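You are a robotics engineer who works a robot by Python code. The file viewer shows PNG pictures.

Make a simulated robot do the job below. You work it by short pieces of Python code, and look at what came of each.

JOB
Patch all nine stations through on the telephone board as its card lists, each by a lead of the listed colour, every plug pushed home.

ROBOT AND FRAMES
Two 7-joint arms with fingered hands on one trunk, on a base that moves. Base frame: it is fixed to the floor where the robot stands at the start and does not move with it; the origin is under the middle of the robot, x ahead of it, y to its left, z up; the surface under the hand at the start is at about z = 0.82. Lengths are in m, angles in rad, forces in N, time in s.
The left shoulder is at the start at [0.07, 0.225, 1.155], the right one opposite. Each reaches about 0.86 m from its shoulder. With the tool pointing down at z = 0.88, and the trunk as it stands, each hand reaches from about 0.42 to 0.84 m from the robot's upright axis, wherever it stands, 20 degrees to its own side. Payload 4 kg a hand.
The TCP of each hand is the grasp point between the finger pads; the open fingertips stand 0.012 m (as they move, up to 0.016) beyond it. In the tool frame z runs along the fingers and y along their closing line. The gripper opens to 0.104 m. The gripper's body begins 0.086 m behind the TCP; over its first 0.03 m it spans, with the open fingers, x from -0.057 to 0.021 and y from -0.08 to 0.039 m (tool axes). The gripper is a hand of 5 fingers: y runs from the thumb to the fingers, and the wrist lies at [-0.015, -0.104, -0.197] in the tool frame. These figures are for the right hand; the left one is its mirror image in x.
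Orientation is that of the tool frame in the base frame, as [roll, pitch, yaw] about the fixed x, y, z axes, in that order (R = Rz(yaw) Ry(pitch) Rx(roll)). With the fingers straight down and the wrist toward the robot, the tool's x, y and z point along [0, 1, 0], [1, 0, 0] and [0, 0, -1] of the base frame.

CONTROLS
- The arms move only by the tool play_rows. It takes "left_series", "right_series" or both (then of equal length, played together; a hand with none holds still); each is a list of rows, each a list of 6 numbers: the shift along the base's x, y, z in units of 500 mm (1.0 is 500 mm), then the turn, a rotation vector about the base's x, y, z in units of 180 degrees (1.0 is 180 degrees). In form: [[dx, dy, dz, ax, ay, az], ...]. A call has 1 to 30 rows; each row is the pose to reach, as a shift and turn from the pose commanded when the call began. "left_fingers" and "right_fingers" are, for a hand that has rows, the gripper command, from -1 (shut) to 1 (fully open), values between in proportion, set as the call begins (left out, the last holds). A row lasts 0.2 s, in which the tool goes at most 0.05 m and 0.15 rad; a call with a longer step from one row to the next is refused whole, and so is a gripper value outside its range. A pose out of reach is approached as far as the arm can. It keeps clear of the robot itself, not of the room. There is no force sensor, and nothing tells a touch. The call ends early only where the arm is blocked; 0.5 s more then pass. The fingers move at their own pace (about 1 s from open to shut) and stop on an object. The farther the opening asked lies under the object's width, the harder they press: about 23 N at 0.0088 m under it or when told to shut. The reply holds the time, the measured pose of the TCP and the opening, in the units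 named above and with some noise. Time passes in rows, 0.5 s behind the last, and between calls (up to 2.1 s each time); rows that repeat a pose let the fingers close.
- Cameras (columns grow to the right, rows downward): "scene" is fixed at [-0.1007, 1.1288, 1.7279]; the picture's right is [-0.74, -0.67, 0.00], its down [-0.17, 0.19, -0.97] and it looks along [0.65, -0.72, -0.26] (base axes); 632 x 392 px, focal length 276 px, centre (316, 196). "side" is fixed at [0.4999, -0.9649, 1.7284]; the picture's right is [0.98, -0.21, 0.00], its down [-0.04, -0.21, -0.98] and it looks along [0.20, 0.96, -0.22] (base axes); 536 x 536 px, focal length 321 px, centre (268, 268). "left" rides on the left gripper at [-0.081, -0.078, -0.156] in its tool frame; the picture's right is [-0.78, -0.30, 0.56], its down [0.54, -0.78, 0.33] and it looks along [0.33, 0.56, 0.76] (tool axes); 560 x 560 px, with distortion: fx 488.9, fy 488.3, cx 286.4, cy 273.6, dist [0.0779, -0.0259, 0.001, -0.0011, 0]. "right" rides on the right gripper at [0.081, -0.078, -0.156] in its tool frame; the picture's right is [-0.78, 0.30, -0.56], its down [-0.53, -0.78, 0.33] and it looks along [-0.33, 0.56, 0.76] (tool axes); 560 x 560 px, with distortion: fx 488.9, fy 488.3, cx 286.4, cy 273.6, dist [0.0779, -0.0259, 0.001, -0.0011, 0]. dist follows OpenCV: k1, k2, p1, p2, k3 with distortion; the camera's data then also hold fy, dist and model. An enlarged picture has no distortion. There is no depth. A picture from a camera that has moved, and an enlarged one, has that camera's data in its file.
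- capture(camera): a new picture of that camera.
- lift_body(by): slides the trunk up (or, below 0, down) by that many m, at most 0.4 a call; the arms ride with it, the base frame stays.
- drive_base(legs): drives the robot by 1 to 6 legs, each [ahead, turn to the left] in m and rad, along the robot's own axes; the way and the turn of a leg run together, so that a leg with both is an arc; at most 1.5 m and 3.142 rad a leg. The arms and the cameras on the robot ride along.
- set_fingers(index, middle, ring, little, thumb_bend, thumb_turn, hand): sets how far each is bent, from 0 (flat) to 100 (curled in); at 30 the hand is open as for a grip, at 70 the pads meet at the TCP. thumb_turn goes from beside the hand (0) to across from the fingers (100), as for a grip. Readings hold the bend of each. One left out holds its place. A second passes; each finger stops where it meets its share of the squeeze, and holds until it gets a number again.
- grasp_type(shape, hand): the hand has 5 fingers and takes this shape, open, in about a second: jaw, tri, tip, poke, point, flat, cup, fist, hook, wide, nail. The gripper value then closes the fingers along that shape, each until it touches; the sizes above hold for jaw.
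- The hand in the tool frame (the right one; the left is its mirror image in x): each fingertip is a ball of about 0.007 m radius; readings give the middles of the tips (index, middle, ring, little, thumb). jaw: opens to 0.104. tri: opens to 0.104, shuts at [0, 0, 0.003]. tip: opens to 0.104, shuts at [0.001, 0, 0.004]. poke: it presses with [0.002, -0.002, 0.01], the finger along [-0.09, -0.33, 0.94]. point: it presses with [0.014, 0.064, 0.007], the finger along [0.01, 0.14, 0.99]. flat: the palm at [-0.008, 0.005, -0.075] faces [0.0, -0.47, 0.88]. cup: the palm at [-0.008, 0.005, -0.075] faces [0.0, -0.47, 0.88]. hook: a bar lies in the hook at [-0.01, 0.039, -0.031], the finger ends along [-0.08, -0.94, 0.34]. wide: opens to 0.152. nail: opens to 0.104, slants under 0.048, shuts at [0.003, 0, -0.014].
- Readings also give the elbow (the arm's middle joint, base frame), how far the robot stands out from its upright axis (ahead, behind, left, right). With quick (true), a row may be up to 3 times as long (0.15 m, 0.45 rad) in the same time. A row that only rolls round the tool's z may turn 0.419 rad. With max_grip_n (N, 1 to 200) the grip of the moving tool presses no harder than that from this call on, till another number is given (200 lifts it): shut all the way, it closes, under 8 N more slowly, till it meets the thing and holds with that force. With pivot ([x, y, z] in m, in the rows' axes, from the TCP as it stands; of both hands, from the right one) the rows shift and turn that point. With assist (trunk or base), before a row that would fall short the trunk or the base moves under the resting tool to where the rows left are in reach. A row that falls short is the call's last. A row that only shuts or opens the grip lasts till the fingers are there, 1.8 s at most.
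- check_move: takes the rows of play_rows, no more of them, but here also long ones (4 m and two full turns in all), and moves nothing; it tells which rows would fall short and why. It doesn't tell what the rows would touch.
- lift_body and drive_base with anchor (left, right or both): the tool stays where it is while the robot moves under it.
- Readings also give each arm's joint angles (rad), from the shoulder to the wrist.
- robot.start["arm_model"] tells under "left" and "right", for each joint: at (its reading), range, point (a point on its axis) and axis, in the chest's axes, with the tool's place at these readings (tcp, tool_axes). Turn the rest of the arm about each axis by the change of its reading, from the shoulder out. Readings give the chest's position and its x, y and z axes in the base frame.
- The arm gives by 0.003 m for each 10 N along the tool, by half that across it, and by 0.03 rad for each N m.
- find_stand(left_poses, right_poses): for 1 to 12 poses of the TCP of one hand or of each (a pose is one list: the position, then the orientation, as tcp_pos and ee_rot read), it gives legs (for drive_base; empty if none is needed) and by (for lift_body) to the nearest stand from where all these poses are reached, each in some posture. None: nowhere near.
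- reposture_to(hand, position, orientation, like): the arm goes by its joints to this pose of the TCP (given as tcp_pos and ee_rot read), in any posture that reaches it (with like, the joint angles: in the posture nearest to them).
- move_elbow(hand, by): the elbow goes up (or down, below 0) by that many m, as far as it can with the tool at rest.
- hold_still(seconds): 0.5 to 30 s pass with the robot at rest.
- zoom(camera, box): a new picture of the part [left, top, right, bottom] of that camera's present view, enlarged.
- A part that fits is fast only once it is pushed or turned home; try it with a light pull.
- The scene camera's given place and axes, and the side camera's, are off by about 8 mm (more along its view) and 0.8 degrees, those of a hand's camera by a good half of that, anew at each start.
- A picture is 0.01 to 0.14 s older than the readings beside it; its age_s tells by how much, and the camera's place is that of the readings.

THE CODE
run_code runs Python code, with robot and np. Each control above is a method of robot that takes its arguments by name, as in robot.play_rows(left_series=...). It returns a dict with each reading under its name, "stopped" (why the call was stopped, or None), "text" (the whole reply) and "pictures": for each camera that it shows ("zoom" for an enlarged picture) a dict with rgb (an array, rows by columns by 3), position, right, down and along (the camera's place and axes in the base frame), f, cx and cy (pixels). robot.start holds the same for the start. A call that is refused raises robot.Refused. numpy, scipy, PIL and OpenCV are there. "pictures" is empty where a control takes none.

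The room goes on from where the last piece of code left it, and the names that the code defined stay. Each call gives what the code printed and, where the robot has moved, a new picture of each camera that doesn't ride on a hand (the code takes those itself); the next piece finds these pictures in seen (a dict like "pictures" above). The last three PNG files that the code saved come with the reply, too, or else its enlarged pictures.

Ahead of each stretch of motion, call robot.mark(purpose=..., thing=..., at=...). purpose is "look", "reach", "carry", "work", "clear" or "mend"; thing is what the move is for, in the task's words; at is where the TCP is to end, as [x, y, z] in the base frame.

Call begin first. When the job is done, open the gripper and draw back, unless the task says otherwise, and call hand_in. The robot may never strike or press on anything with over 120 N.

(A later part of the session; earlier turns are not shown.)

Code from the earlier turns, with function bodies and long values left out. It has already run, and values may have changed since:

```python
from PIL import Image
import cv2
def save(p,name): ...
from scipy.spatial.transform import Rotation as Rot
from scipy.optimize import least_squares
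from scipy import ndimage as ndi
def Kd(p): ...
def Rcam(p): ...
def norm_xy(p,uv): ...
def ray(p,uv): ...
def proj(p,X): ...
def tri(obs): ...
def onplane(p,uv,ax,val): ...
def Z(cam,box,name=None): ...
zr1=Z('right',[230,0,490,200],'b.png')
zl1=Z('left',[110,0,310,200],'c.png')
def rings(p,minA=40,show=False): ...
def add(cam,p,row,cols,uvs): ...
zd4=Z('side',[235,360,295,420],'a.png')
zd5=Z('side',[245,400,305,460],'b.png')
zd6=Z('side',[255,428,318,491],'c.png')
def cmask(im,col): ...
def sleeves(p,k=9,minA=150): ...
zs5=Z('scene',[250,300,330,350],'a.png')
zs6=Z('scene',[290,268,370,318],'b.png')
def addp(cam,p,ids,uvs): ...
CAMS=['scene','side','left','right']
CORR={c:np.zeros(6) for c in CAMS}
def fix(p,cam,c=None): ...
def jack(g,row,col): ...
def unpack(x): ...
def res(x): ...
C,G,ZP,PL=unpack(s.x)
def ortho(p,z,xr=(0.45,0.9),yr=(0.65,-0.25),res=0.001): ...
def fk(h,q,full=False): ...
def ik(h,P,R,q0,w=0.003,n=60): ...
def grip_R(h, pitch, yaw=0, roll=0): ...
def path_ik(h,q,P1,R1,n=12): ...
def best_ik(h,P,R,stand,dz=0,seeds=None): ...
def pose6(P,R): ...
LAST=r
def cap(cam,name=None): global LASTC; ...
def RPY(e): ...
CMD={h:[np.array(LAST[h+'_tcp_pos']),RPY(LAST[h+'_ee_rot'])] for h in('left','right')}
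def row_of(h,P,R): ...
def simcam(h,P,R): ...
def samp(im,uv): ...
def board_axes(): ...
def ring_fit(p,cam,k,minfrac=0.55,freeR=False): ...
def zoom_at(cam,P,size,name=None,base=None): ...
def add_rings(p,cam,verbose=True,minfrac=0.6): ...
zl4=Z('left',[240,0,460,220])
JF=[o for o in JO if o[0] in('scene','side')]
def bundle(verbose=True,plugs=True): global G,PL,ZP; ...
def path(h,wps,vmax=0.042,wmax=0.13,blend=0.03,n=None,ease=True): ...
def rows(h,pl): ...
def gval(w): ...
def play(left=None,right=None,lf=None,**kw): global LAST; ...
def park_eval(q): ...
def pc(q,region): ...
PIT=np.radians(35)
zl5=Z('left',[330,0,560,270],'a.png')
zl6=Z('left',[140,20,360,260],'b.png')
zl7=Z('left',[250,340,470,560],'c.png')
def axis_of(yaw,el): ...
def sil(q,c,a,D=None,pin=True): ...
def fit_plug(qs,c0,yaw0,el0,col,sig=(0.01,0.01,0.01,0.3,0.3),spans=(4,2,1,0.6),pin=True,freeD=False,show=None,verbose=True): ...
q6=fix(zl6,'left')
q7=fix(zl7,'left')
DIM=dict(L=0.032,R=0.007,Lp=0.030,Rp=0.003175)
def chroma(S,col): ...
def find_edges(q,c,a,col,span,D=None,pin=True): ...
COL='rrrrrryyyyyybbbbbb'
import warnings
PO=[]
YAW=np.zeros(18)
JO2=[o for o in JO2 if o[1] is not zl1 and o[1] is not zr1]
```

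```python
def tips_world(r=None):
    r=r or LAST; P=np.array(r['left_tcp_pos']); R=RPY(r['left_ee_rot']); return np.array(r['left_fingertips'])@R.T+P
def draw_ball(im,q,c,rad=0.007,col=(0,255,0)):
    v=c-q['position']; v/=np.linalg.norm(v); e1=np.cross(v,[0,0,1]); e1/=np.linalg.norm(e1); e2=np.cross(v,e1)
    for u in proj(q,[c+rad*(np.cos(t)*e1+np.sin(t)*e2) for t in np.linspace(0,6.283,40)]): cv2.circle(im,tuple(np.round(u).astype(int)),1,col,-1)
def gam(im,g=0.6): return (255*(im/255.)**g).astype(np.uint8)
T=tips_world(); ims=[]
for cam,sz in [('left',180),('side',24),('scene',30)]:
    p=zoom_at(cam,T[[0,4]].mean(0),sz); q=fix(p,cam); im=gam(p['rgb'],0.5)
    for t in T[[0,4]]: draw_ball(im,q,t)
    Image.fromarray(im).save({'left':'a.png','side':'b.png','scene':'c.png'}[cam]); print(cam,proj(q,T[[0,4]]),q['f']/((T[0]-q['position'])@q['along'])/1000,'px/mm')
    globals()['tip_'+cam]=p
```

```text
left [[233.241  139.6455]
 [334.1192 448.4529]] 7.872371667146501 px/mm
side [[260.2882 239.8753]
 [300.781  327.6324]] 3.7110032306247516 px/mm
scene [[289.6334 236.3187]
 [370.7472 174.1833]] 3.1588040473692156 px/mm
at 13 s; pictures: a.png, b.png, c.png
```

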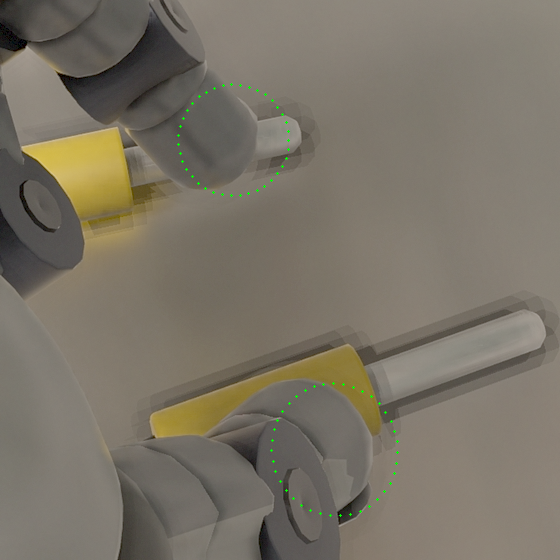

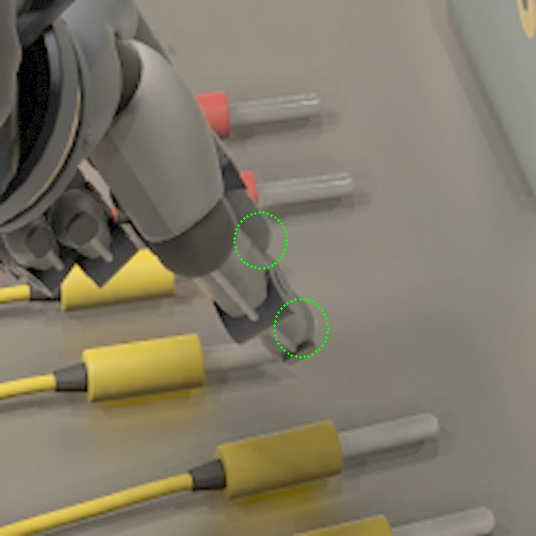

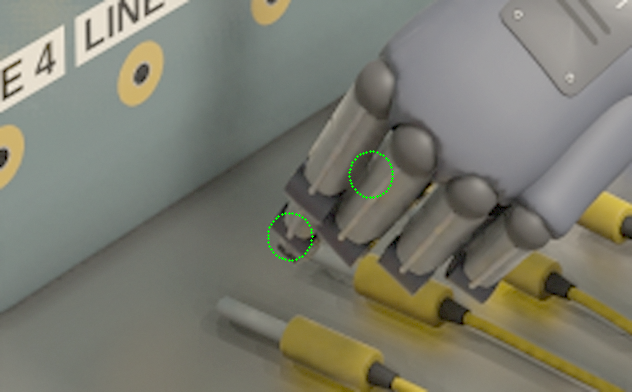

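```python
KO=[('left',tip_left,T[0],(208,138),5),('left',tip_left,T[4],(312,446),6),('side',tip_side,T[4],(290,331),3),('scene',tip_scene,T[0],(293,238),3.5)]
def bundle(verbose=True):
    global G,ZP,PL
    obs=JF+JO2; keys={}; key=lambda cam,p:(cam,)+tuple(np.round(p['position'],4))
    for cam,p,k,uv in obs:
        if cam in('left','right'): keys.setdefault(key(cam,p),len(keys))
    nk=len(keys); groups={}; pg={}
    for cam,p,k,uv in obs: groups.setdefault(id(p),[cam,p,[],[]]); groups[id(p)][2].append(k); groups[id(p)][3].append(uv)
    for cam,p,i,uv in PO: pg.setdefault(id(p),[cam,p,[],[]]); pg[id(p)][2].append(i); pg[id(p)][3].append(uv)
    def res(x):
        C,g,zp,P=unpack(x); E=x[67:].reshape(-1,6); r=[]
        cc=lambda cam,p:C[cam]+(E[keys[key(cam,p)]] if key(cam,p) in keys else 0)
        for cam,p,ks,uvs in groups.values():
            r.append(((proj(fix(p,cam,cc(cam,p)),[jack(g,*k) for k in ks])-np.array(uvs))/(0.35 if p['f']<1800 or cam!='left' else 0.6)).ravel())
        for cam,p,ids,uvs in pg.values():
            r.append(((proj(fix(p,cam,cc(cam,p)),np.c_[P[ids],np.full(len(ids),zp)])-np.array(uvs))/1.0).ravel())
        for cam,p,X,uv,sg in KO: r.append((proj(fix(p,cam,C[cam]),X)[0]-uv)/sg)
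        for c in CAMS:
            s=1 if c in('scene','side') else 0.55
            r+= [C[c][:3]/(s*0.009),C[c][3:]/(s*np.array([0.005,0.005,0.010]))]
        r.append((E/np.array([1e-3]*3+[3e-4]*3)).ravel())
        return np.concatenate(r)
    x0=np.r_[np.concatenate([CORR[c] for c in CAMS]),G,ZP,PL.ravel(),np.zeros(6*nk)]
    s=least_squares(res,x0,x_scale=0.01,loss='soft_l1'); C,G,ZP,PL=unpack(s.x); CORR.update(C)
    sd=np.sqrt(np.diag(np.linalg.inv(s.jac.T@s.jac)))
    if verbose:
        print('cost',s.cost,len(s.fun),'max',np.abs(s.fun).max()); print(C); print('G',np.round(G,5).tolist(),sd[24:30],'ZP',ZP,sd[30]); print(np.round(s.x[67:].reshape(-1,6)*1000,2))
        print([np.round(proj(fix(p,cam),X)[0]-uv,1).tolist() for cam,p,X,uv,sg in KO])
bundle(); print(PL[8],PL[9])
```

```text
cost 19.054932460671285 244 max 2.140314524614878
{'scene': array([ 0.0019, -0.0073, -0.0008, -0.0013, -0.0013,  0.0005]), 'side': array([-0.0019, -0.0071,  0.0058,  0.0013,  0.0001, -0.0095]), 'left': array([ 0.0026, -0.0047, -0.0066, -0.0002, -0.0035,  0.0095]), 'right': array([ 0.0057,  0.0001,  0.0063,  0.0008, -0.0003, -0.0068])}
G [0.84648, 0.20387, 0.88208, 0.01197, 0.06583, 0.08471] [0.0007 0.0006 0.001  0.0021 0.0001 0.0002] ZP 0.829763235604503 0.0010241469300326358
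[[ 0.48 -1.09 -2.14 -0.13 -0.21 -0.03]
 [ 0.15  0.    0.16  0.01 -0.   -0.01]
 [-0.07  0.2   1.41 -0.08  0.02  0.07]]
[[10.1, 2.7], [3.4, 2.9], [3.3, -4.7], [0.6, -0.5]]
[0.7459 0.2177] [0.7512 0.1769]
at 13 s; pictures: none, as the robot has not moved
```

```python
TIPMID=np.array([-0.0005,-0.0008,0.0035])
def meas(r=None):
    r=r or LAST; return np.array(r['left_tcp_pos']),RPY(r['left_ee_rot'])
def comp(P,R):
    """command that should land on (P,R), given the present offset between command and reading"""
    Pm,Rm=meas(); return np.array(P)-(Pm-CMD['left'][0]), (CMD['left'][1]@Rm.T)@R
def grasp_pose(c,yaw,back=0.004,up=0.0015,pitch=None):
    R=grip_R('left',pitch or PIT,yaw); return np.array(c)-back*axis_of(yaw,0)+[0,0,up]-R@TIPMID,R
P,R=grasp_pose(np.r_[PL[8],ZP],0.12); print(P)
robot.mark(purpose='reach',thing='yellow lead for MESS, first plug',at=P.tolist())
r=play(left=path('left',[comp(P,R)],n=4))
print(meas()[0]-P, tips_world()[[0,4]])
h4=cap('left','a.png'); zoom_at('left',P+[0.012,0,0],220,'b.png',h4); zoom_at('side',P,30,'c.png');
```

```text
[0.7394 0.2177 0.8338]
t 13.9 stopped None tcp [0.7395 0.2167 0.8335] err mm [0.4 0.7 0.7] mrad [-0. -5. -4.] w 0.028 q [0.43, 0.31, -0.36, 1.44, -0.4, -1.51, 2.15] chest z 1.2323
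[ 0.0001 -0.001  -0.0003] [[0.7399 0.2363 0.8305]
 [0.7438 0.1957 0.8316]]
at 14 s; pictures: scene, side, a.png, b.png, c.png
```

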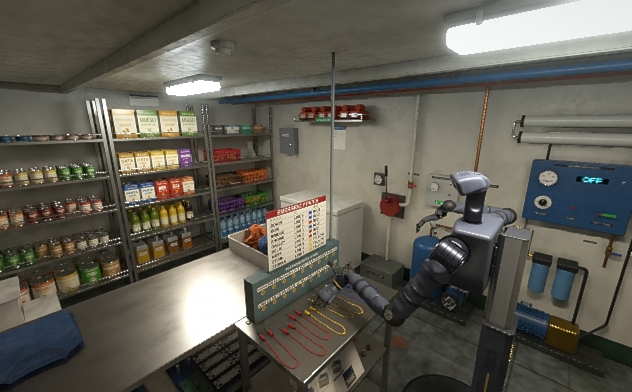

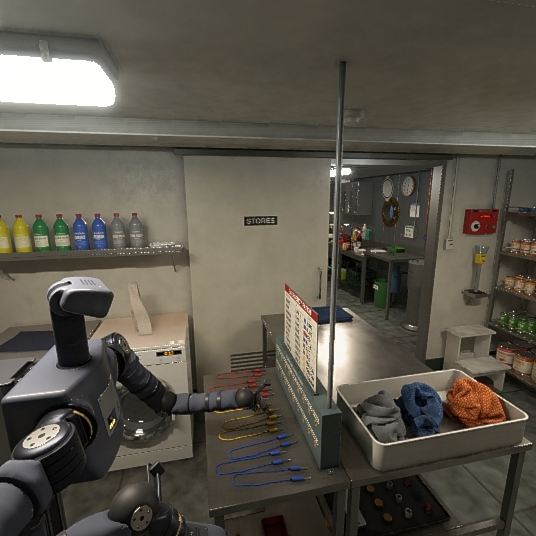

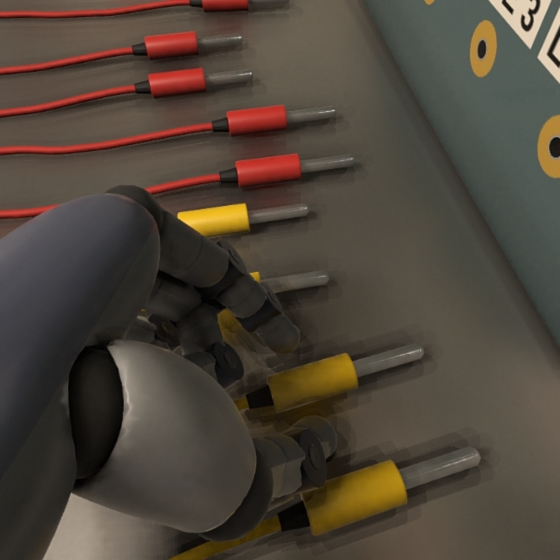

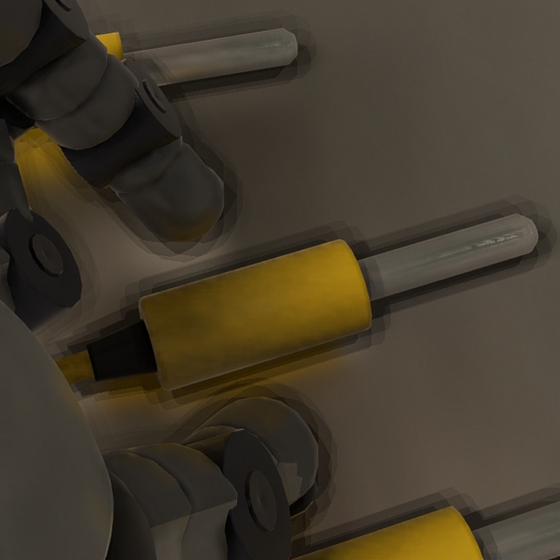

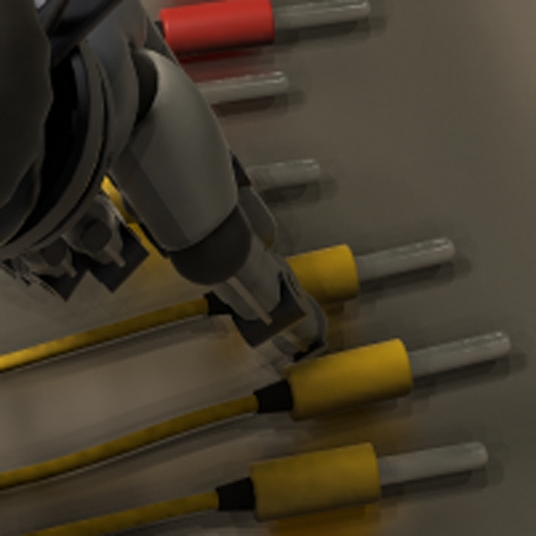

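```python
za=Z('left',[380,0,560,200]); add_rings(za,'left',minfrac=0.5)
for box,ids in [([130,0,370,240],[2,3,4,5]),([260,320,490,550],[8,9])]:
    p=Z('left',box); q=fix(p,'left')
    for i in ids:
        x=fit_plug([q],np.r_[PL[i],ZP],YAW[i],0,COL[i],sig=(0.01,0.01,0.0001,0.3,0.001),verbose=False); PO.append(('left',p,i,proj(q,x[:3])[0])); print(i,np.round((x[:2]-PL[i])*1000,1),round(x[3],3))
bundle()
def hold(n=1): return [(CMD['left'][0].copy(),CMD['left'][1].copy())]*n
r=play(left=hold(1),lf=-1); print(r['left_fingertips'],r['left_bend'])
h5=cap('left'); pa=zoom_at('left',P+[0.015,0,0],220,'a.png',h5); pb=zoom_at('side',P+[0.015,0,0],30)
x=fit_plug([fix(pa,'left'),fix(pb,'side')],np.r_[PL[8],ZP],0.12,0,'y',show='b.png')
```

```text
left (0, 3) [-3.23  0.12] 11.03 48 0.06
left (0, 4) [-2.55  0.03] 11.0 32 0.07
2 [ 1.2 -3.7] 0.044
3 [1.1 1.2] 0.029
4 [1.5 0.2] 0.006
5 [ 0.9 -2.9] 0.002
8 [ 0.9 -2.5] 0.139
9 [ 1.7 -0.9] 0.124
cost 27.76197646055172 266 max 2.926188166449723
{'scene': array([ 0.0018, -0.0068, -0.0006, -0.002 , -0.002 , -0.0008]), 'side': array([-0.002 , -0.0063,  0.0056,  0.0006, -0.0004, -0.0116]), 'left': array([ 0.0025, -0.0047, -0.0061, -0.0001, -0.0037,  0.0093]), 'right': array([ 0.0052,  0.0003,  0.0068,  0.0013, -0.    , -0.0067])}
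G [0.84702, 0.20342, 0.88171, 0.01123, 0.06591, 0.08482] [0.0006 0.0008 0.0011 0.0021 0.0001 0.0002] ZP 0.8292759385994289 0.00108448248518637
[[ 0.61 -0.79 -2.11 -0.09 -0.22 -0.05]
 [ 0.15  0.01  0.17  0.01 -0.   -0.01]
 [-0.34  0.93  1.39  0.22  0.55  0.14]
 [ 0.28 -0.73  0.   -0.74 -0.88 -0.02]]
[[9.7, 4.5], [3.0, 4.5], [1.4, -6.8], [0.8, -0.5]]
t 15.7 stopped None tcp [0.7386 0.2181 0.8376] err mm [-0.5  2.1  4.8] mrad [ 2. -9. -3.] w 0.0042 q [0.43, 0.31, -0.36, 1.44, -0.4, -1.51, 2.14] chest z 1.2313
[[-0.0032, 0.0041, 0.0035], [0.0089, -0.0037, -0.0528], [0.0253, -0.0069, -0.0607], [0.036, -0.0073, -0.0672], [-0.0025, -0.0075, 0.0005]] [71.0, 97.0, 99.0, 100.0, 67.0, 100.0]
plug [0.7474 0.2171 0.8265] yaw 0.039 el 0.012 sd mm [0.04 0.07 0.14] [0.002 0.004] n [54, 49] inl 81
at 16 s; pictures: scene, side, a.png, b.png
```

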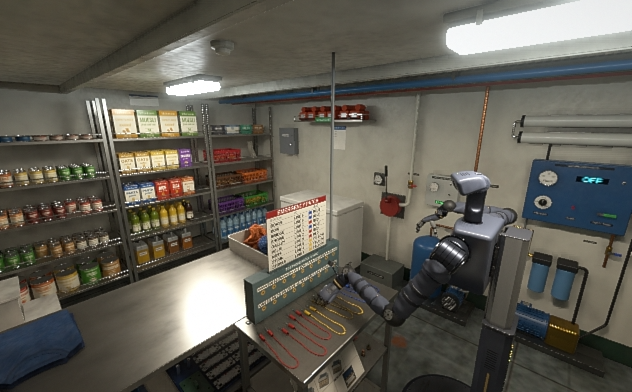

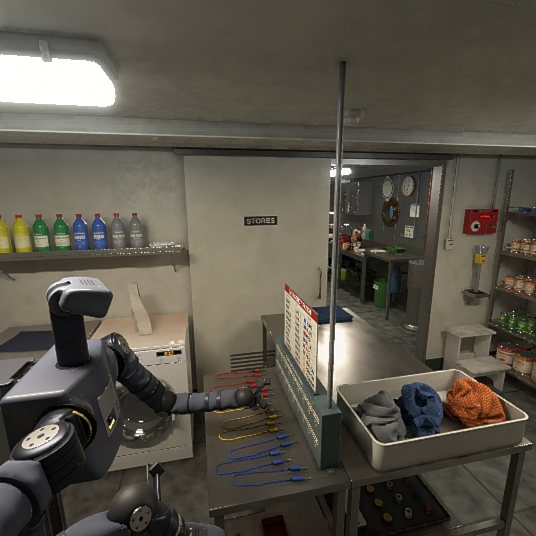

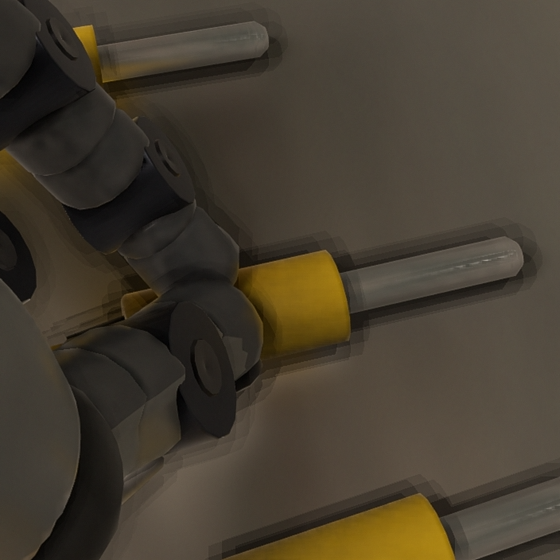

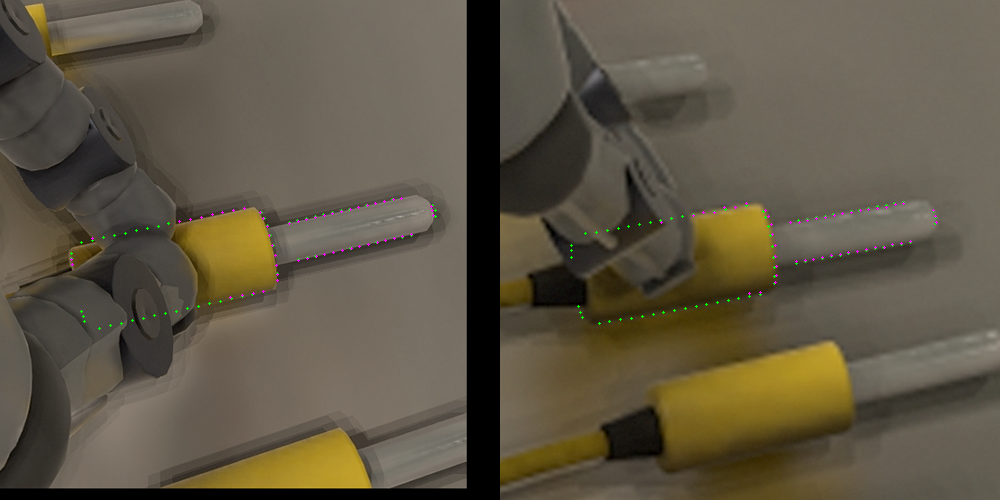

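```python
robot.mark(purpose='mend',thing='yellow lead for MESS, first plug',at=[0.740,0.217,0.830])
r=play(left=hold(1),lf=gval(0.026)); print(r['left_fingertips'],r['left_bend'],tips_world()[[0,4]])
h5=cap('left'); pa=zoom_at('left',P+[0.015,0,0],220,'a.png',h5); pb=zoom_at('side',P+[0.015,0,0],30)
x=fit_plug([fix(pa,'left'),fix(pb,'side')],x[:3],x[3],0,'y',show='b.png')
x1=fit_plug([fix(pa,'left')],x[:3],x[3],0,'y',sig=(0.01,0.01,0.01,0.3,0.001))
```

```text
t 17.0 stopped None tcp [0.7382 0.2169 0.8339] err mm [-0.9  0.9  1.1] mrad [ 1.  1. -4.] w 0.0282 q [0.43, 0.31, -0.36, 1.44, -0.4, -1.51, 2.14] chest z 1.2324
[[0.0, 0.021, 0.0042], [0.0086, -0.004, -0.0479], [0.0241, -0.0083, -0.0556], [0.0356, -0.0078, -0.0622], [0.0003, -0.021, 0.0029]] [59.0, 93.0, 95.0, 97.0, 60.0, 100.0] [[0.7381 0.238  0.8305]
 [0.7421 0.1962 0.8313]]
plug [0.7479 0.2159 0.8289] yaw 0.078 el -0.004 sd mm [0.04 0.05 0.1 ] [0.002 0.003] n [63, 45] inl 86 
plug [0.7483 0.2167 0.8272] yaw 0.074 el 0.000 sd mm [0.05 0.13 0.28] [0.001 0.001] n [64] inl 57
at 17 s; pictures: scene, side, a.png, b.png
```

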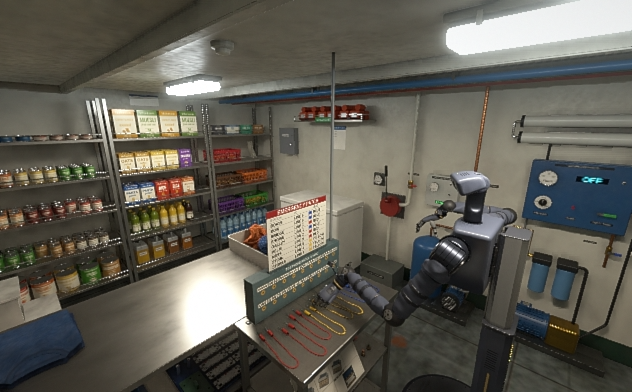

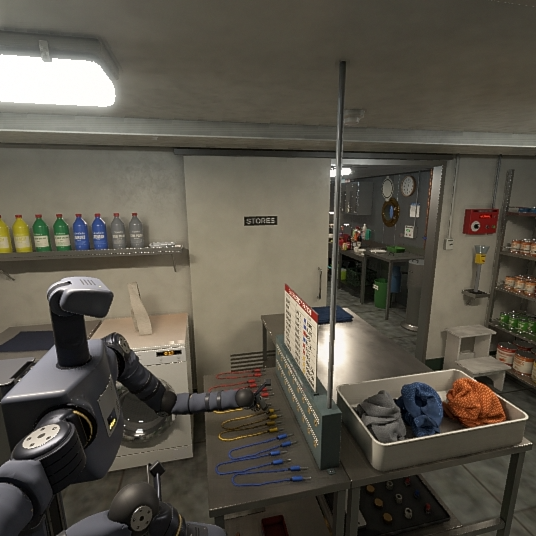

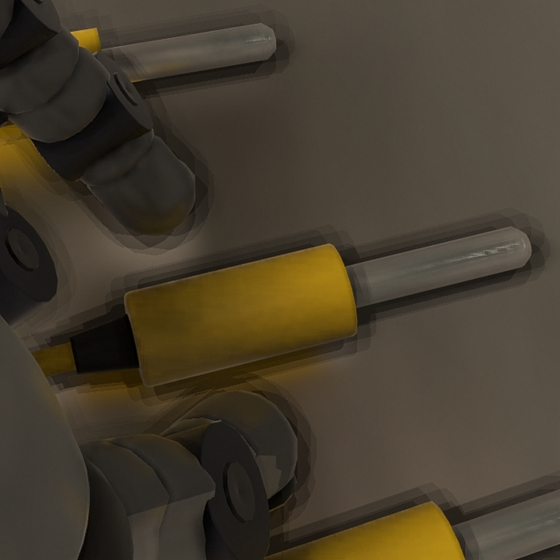

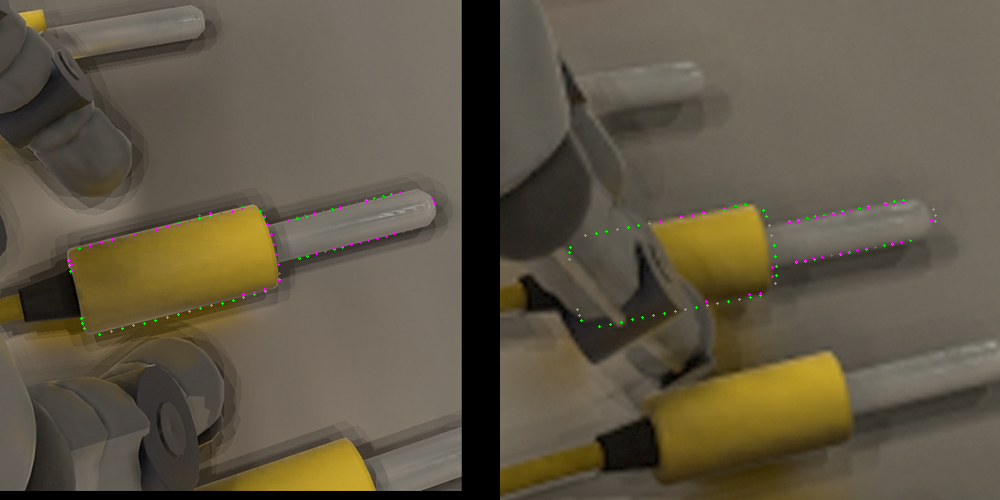

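```python
OFFP=np.array([-0.0001,0.0011,0.0009]); OFFR=Rot.from_rotvec([0,-0.003,-0.003]).as_matrix()
def comp(P,R): return np.array(P)-OFFP, OFFR.T@R
P,R=grasp_pose([0.7472,0.2166,0.828],0.085,back=0.003,up=-0.001); print(P)
r=play(left=path('left',[comp(P,R)],n=1)); print(r['left_fingertips'],tips_world()[[0,4]])
r=play(left=hold(1),lf=-1,max_grip_n=8); print(r['left_fingertips'],r['left_bend'],tips_world()[[0,4]])
h5=cap('left'); pa=zoom_at('left',P+[0.015,0,0],220,'a.png',h5); pb=zoom_at('side',P+[0.015,0,0],30)
x=fit_plug([fix(pa,'left'),fix(pb,'side')],x[:3],x[3],0,'y',show='b.png')
```

```text
[0.7417 0.2169 0.8296]
t 17.7 stopped None tcp [0.7411 0.2168 0.8328] err mm [-0.7  1.   4.1] mrad [ 0. -1.  1.] w 0.0278 q [0.43, 0.32, -0.36, 1.43, -0.39, -1.48, 2.13] chest z 1.2321
[[0.0002, 0.02, 0.0044], [0.0086, -0.004, -0.0479], [0.0245, -0.0067, -0.0553], [0.0356, -0.0078, -0.0622], [-0.0005, -0.0207, 0.0026]] [[0.7417 0.2369 0.8291]
 [0.7448 0.1964 0.8309]]
t 18.4 stopped None tcp [0.7413 0.2175 0.8322] err mm [-0.5  1.7  3.5] mrad [ 2. -1. -1.] w 0.0158 q [0.43, 0.32, -0.36, 1.43, -0.39, -1.48, 2.13] chest z 1.232
[[0.0003, 0.0145, 0.0037], [0.0086, -0.004, -0.0479], [0.0245, -0.0067, -0.0553], [0.0356, -0.0078, -0.0622], [-0.0017, -0.0156, 0.0027]] [63.0, 93.0, 95.0, 96.0, 64.0, 100.0] [[0.7419 0.2321 0.829 ]
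 [0.7456 0.2022 0.8309]]
plug [0.7476 0.2179 0.8273] yaw 0.079 el -0.005 sd mm [0.03 0.06 0.13] [0.002 0.004] n [68, 49] inl 99
at 18 s; pictures: scene, side, a.png, b.png
```

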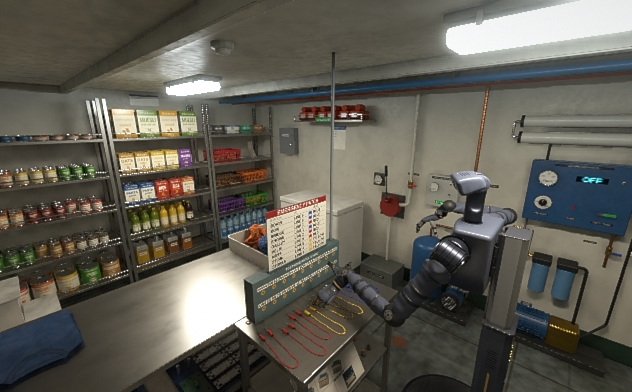

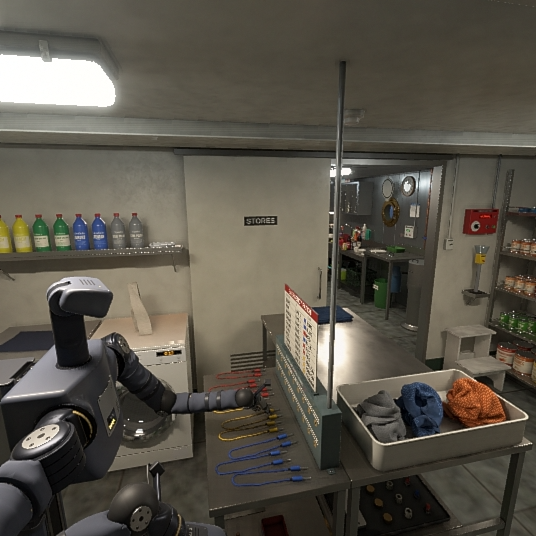

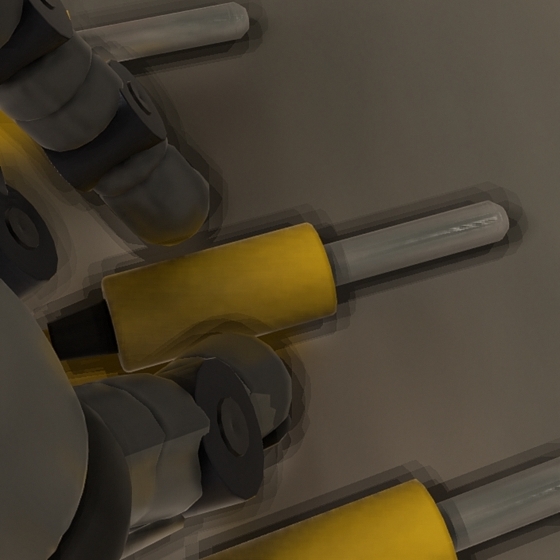

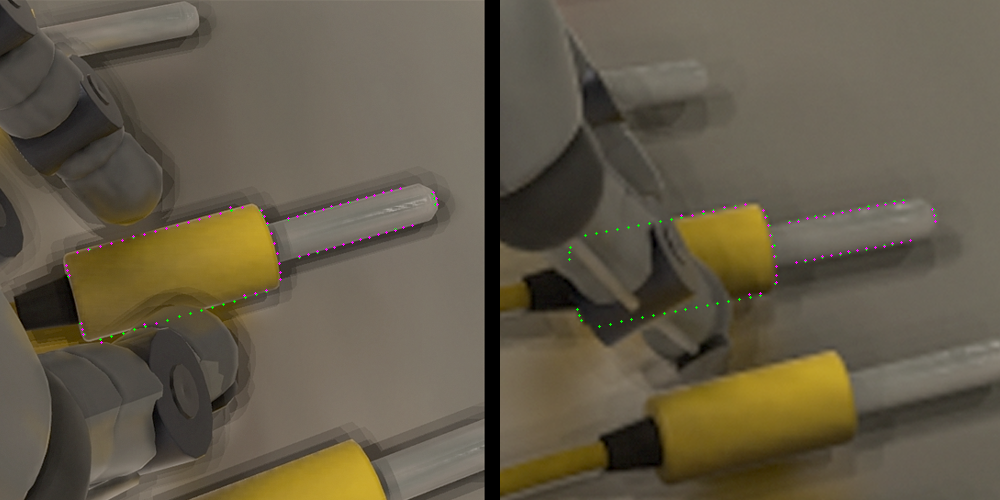

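```python
P=P+[0,0,0.0025]
r=play(left=[comp(P,R)]*2); print(r['left_fingertips'],r['left_bend'],tips_world()[[0,4]])
h5=cap('left'); pa=zoom_at('left',P+[0.015,0,0],220,'a.png',h5); pb=zoom_at('side',P+[0.015,0,0],30)
x=fit_plug([fix(pa,'left'),fix(pb,'side')],x[:3],x[3],0,'y',show='b.png')
zoom_at('scene',P+[-0.015,0,0],36,'c.png');
```

```text
t 19.3 stopped None tcp [0.7414 0.2159 0.8319] err mm [-0.4  0.1  0.7] mrad [-2. -0.  1.] w 0.0089 q [0.43, 0.32, -0.36, 1.43, -0.39, -1.48, 2.13] chest z 1.2329
[[-0.0008, 0.0106, 0.0036], [0.0093, -0.0037, -0.0505], [0.0254, -0.0074, -0.0588], [0.036, -0.0086, -0.0652], [-0.0009, -0.013, 0.0034]] [66.0, 95.0, 97.0, 98.0, 67.0, 100.0] [[0.7432 0.2267 0.8294]
 [0.7452 0.2032 0.8296]]
plug [0.7464 0.2151 0.8293] yaw 0.099 el -0.016 sd mm [0.04 0.07 0.12] [0.002 0.004] n [58, 48] inl 90
at 19 s; pictures: scene, side, a.png, b.png, c.png
```

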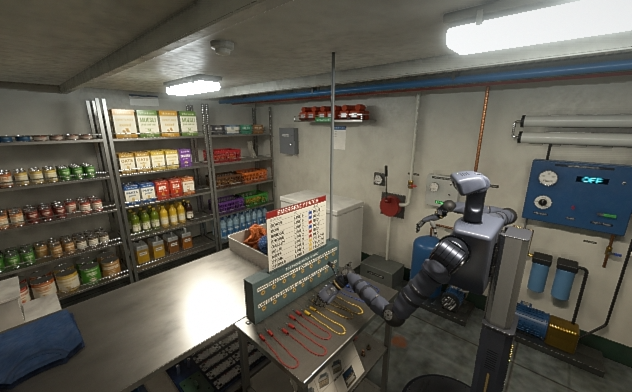

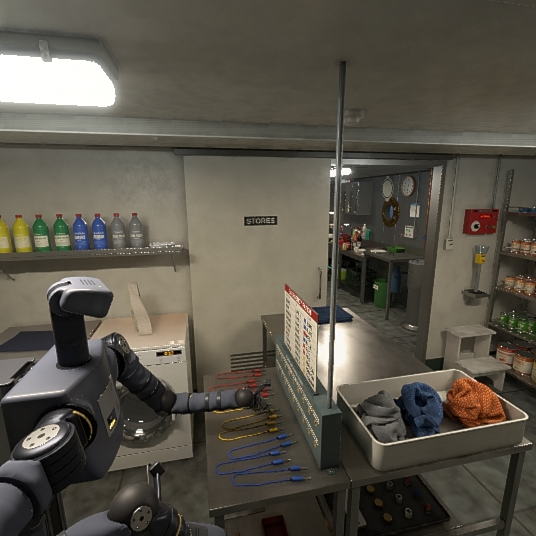

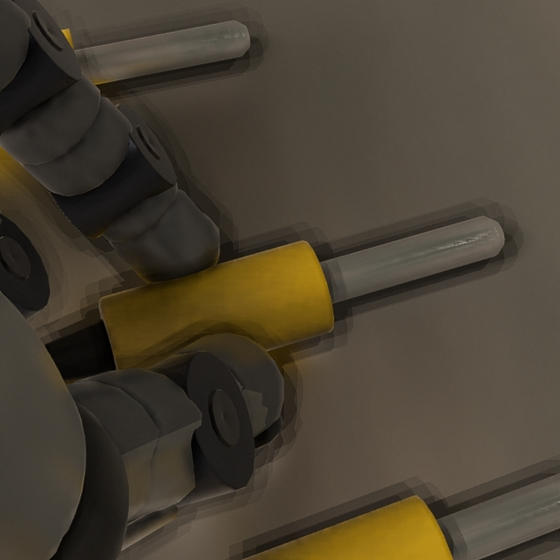

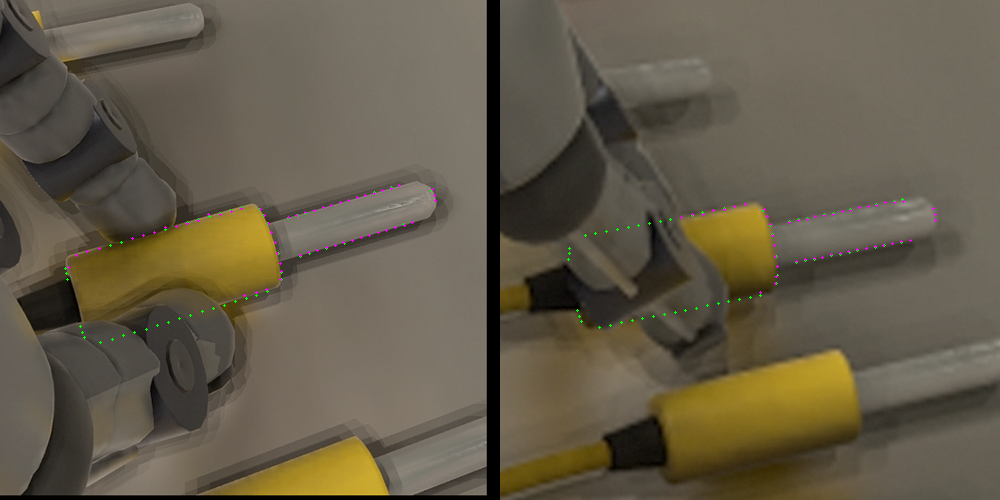

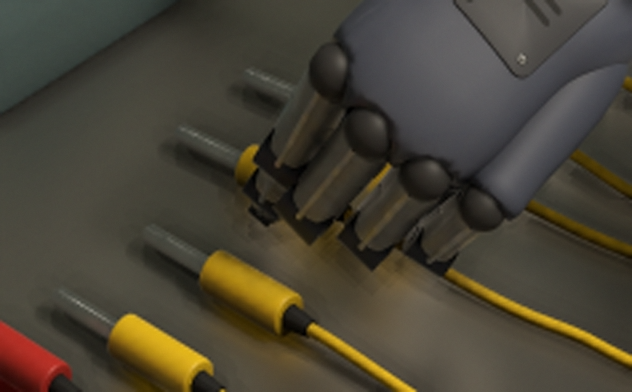

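```python
def in_tool(x,r=None):
    Pm,Rm=meas(r); return Rm.T@(x[:3]-Pm),Rm.T@axis_of(*x[3:5])
R0g=grip_R('left',PIT)
def show_hand(x):
    c,a=in_tool(x); tp=np.array(LAST['left_fingertips'])[[0,4]].mean(0)
    print('in hand (fwd,left,up mm from TCP)',np.round(R0g@c*1000,2),'axis',np.round(R0g@a,3),'tipmid',np.round(R0g@tp*1000,1))
xh=fit_plug([fix(pa,'left')],x[:3],x[3],0,'y'); show_hand(xh)
robot.mark(purpose='carry',thing='yellow lead, plug for LINE 5',at=[0.783,0.204,0.885])
P2=P+[0.002,0,0.02]
r=play(left=path('left',[comp(P2,R)],n=3)); print(r['left_fingertips'],r['left_bend'],tips_world()[[0,4]])
h5=cap('left'); pa=zoom_at('left',P2+[0.015,0,0],220,'a.png',h5); pb=zoom_at('side',P2+[0.015,0,0],30)
x=fit_plug([fix(pa,'left'),fix(pb,'side')],x[:3]+P2-P,x[3],0,'y',show='b.png'); show_hand(x)
xh=fit_plug([fix(pa,'left')],x[:3],x[3],x[4],'y'); show_hand(xh)
```

```text
plug [0.7471 0.2164 0.8264] yaw 0.087 el 0.007 sd mm [0.06 0.13 0.28] [0.002 0.004] n [58] inl 52 
in hand (fwd,left,up mm from TCP) [ 5.74 -0.   -5.48] axis [ 1.    -0.001  0.01 ] tipmid [ 2.7 -1.2 -2.4]
t 20.9 stopped None tcp [0.744  0.216  0.8517] err mm [0.2 0.2 0.5] mrad [0. 2. 1.] w 0.0106 q [0.44, 0.32, -0.35, 1.47, -0.38, -1.52, 2.09] chest z 1.2329
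[[-0.0008, 0.0106, 0.0036], [0.0077, -0.004, -0.0547], [0.0248, -0.0055, -0.062], [0.0356, -0.0072, -0.067], [-0.0009, -0.013, 0.0034]] [66.0, 98.0, 99.0, 100.0, 66.0, 100.0] [[0.7458 0.2268 0.8492]
 [0.7478 0.2033 0.8494]]
plug [0.7471 0.2149 0.8475] yaw 0.040 el 0.033 sd mm [0.   0.06 0.11] [0.003 0.005] n [63, 54] inl 78 
in hand (fwd,left,up mm from TCP) [ 2.97 -1.39 -4.15] axis [ 0.998 -0.049  0.038] tipmid [ 2.7 -1.2 -2.4]
plug [0.7472 0.2155 0.8462] yaw 0.040 el 0.034 sd mm [0.   0.15 0.37] [0. 0.] n [66] inl 45 
in hand (fwd,left,up mm from TCP) [ 3.15 -0.82 -5.44] axis [ 0.998 -0.049  0.039] tipmid [ 2.7 -1.2 -2.4]
at 21 s; pictures: scene, side, a.png, b.png
```

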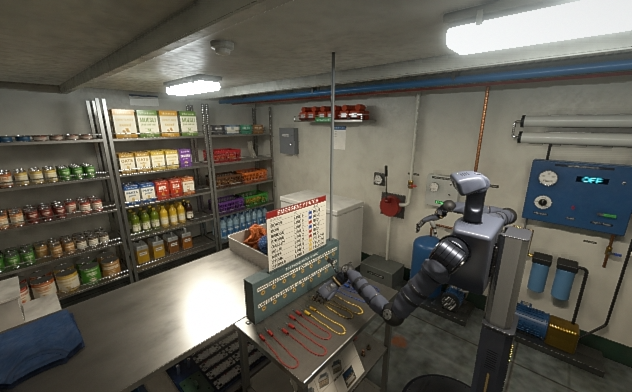

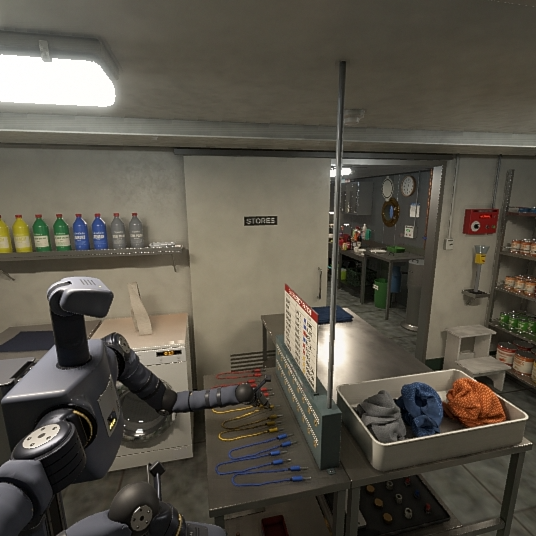

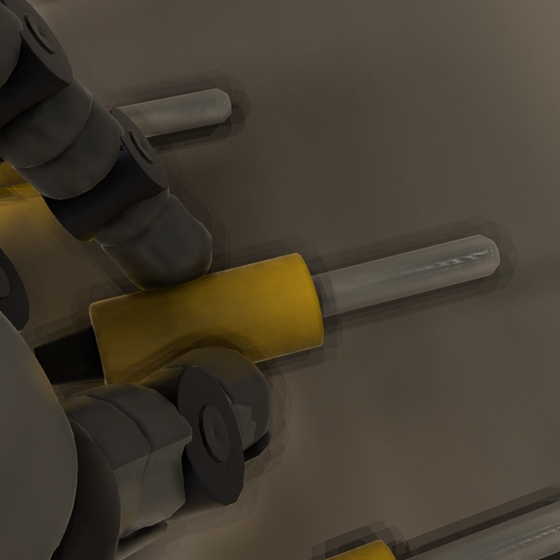

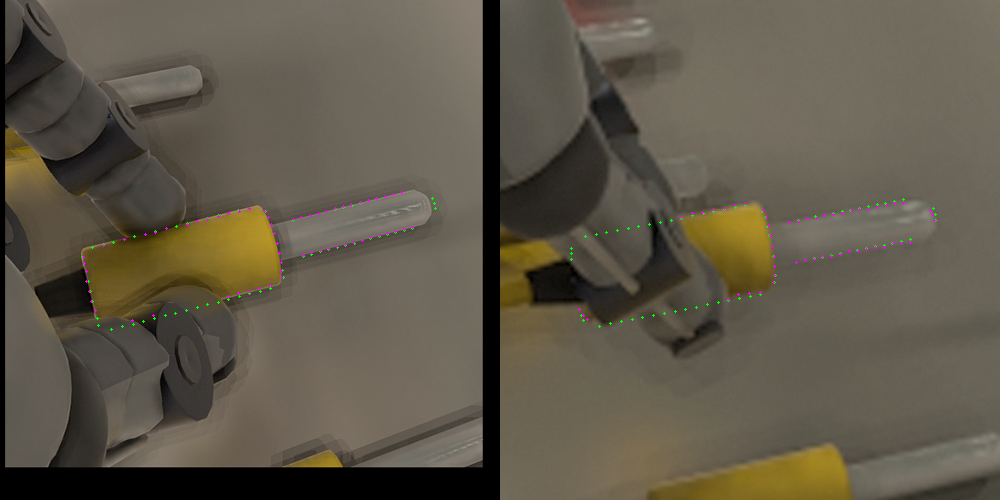

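```python
def sil(q,c,a,D=None,pin=True,fars=None):
    D=D or DIM; v=q['position']-c; s0=v@a; vp=v-s0*a; d=max(np.linalg.norm(vp),0.02); e1=vp/np.linalg.norm(vp); e2=np.cross(a,e1)
    P=[];N=[];K=[]
    for R_,ss,kind in [(D['R'],np.linspace(-D['L']/2+0.002,D['L']/2-0.002,20),0)]+([(D['Rp'],np.linspace(D['L']/2+0.005,D['L']/2+D['Lp']-0.005,14),1)] if pin else []):
        ph=np.arccos(R_/d)
        for sg in(1,-1):
            n=np.cos(ph)*e1+sg*np.sin(ph)*e2
            P.append(c+ss[:,None]*a+R_*n);N.append(np.tile(n,(len(ss),1)));K+=[kind]*len(ss)
    for sg in(1,-1):
        far=(s0*sg>D['L']/2)
        t=np.r_[np.linspace(-1.05,-0.68,4),np.linspace(0.68,1.05,4)][:,None]
        n=(-e1 if far else e1)*np.cos(t)+e2*np.sin(t); P.append(c+sg*D['L']/2*a+(D['R']-0.0003)*n);N.append(np.tile(sg*a,(8,1)));K+=[2]*8
    if pin:
        tc=c+(D['L']/2+D['Lp']-D['Rp'])*a; vv=q['position']-tc; vv/=np.linalg.norm(vv); f=a-(a@vv)*vv; f/=np.linalg.norm(f); g=np.cross(vv,f)
        t=np.array([-0.2,0,0.2])[:,None]; n=np.cos(t)*f+np.sin(t)*g; P.append(tc+D['Rp']*n);N.append(n);K+=[3]*3
    return np.vstack(P),np.vstack(N),np.array(K)
x=fit_plug([fix(pa,'left'),fix(pb,'side')],x[:3],x[3],0,'y',show='b.png'); show_hand(x)
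xh=fit_plug([fix(pa,'left')],x[:3],x[3],x[4],'y'); show_hand(xh)
fit_plug([fix(pa,'left')],x[:3],x[3],x[4],'y',sig=(0.01,0.01,0.0001,0.3,0.001),freeD=True)
zoom_at('side',[0.68,0.2,0.85],90,'a.png'); zoom_at('scene',[0.68,0.2,0.85],100,'c.png');
```

```text
plug [0.7468 0.2143 0.8487] yaw 0.067 el -0.019 sd mm [0.04 0.08 0.13] [0.003 0.004] n [66, 55] inl 90 
in hand (fwd,left,up mm from TCP) [ 2.68 -1.93 -3.02] axis [ 1.    -0.022 -0.015] tipmid [ 2.7 -1.2 -2.4]
plug [0.7473 0.2156 0.8458] yaw 0.051 el 0.008 sd mm [0.04 0.11 0.25] [0.003 0.006] n [67] inl 55 
in hand (fwd,left,up mm from TCP) [ 3.26 -0.66 -5.86] axis [ 0.999 -0.038  0.013] tipmid [ 2.7 -1.2 -2.4]
plug [0.747  0.2146 0.8487] yaw 0.057 el -0.019 sd mm [0.03 0.05 0.1 ] [0.001 0.001] n [67] inl 64 [31.4683  6.6774 29.9225  3.1328]
at 21 s; pictures: b.png, a.png, c.png
```

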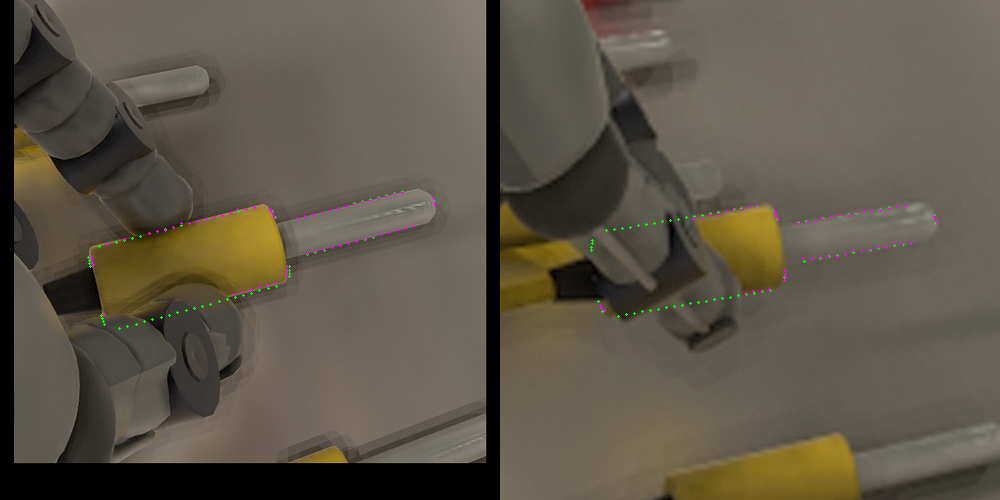

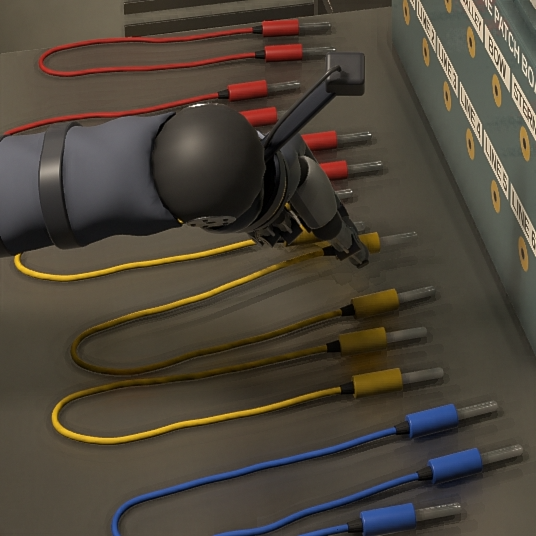

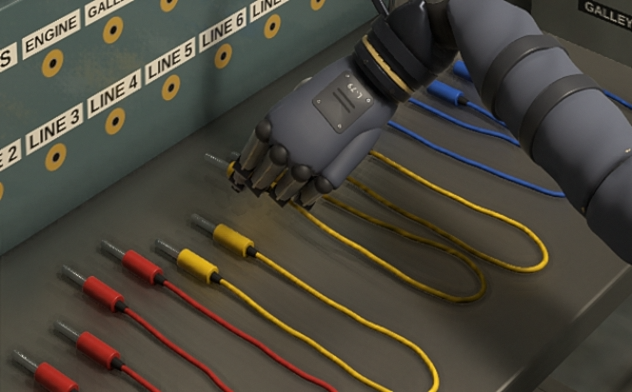

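```python
DIM=dict(L=0.0315,R=0.00675,Lp=0.0301,Rp=0.00313)
TIPD=0.046
def rot_between(a,b):
    v=np.cross(a,b); s=np.linalg.norm(v); return Rot.from_rotvec(v/(s+1e-12)*np.arctan2(s,a@b)).as_matrix()
def pose_for(ct,at,k,gap,roll=0):
    """TCP pose that puts the pin's tip 'gap' before jack k, plug square to the board"""
    n,u,w=board_axes(); R=grip_R('left',PIT,G[3],roll); R=rot_between(R@at,n)@R
    return jack(G,*k)-(gap+TIPD)*n-R@ct,R
CT,AT=in_tool(x)
Pi,Ri=pose_for(CT,AT,(0,5),0.010); print(Pi)
robot.mark(purpose='carry',thing='yellow lead, plug for LINE 5',at=Pi.tolist())
r=play(left=path('left',[comp(Pi+[-0.012,0,-0.004],Ri),comp(Pi,Ri)],n=4,blend=0.01))
h6=cap('left','a.png'); zoom_at('side',Pi+[0.03,0,0],40,'b.png'); zoom_at('scene',Pi+[0.03,0,0],44,'c.png');
```

```text
[0.7882 0.2046 0.8847]
t 22.1 stopped None tcp [0.7874 0.2042 0.8837] err mm [-0.9  0.7 -0.1] mrad [-2. -3.  4.] w 0.0106 q [0.57, 0.29, -0.37, 1.36, -0.36, -1.48, 2.05] chest z 1.2348
at 22 s; pictures: scene, side, a.png, b.png, c.png
```

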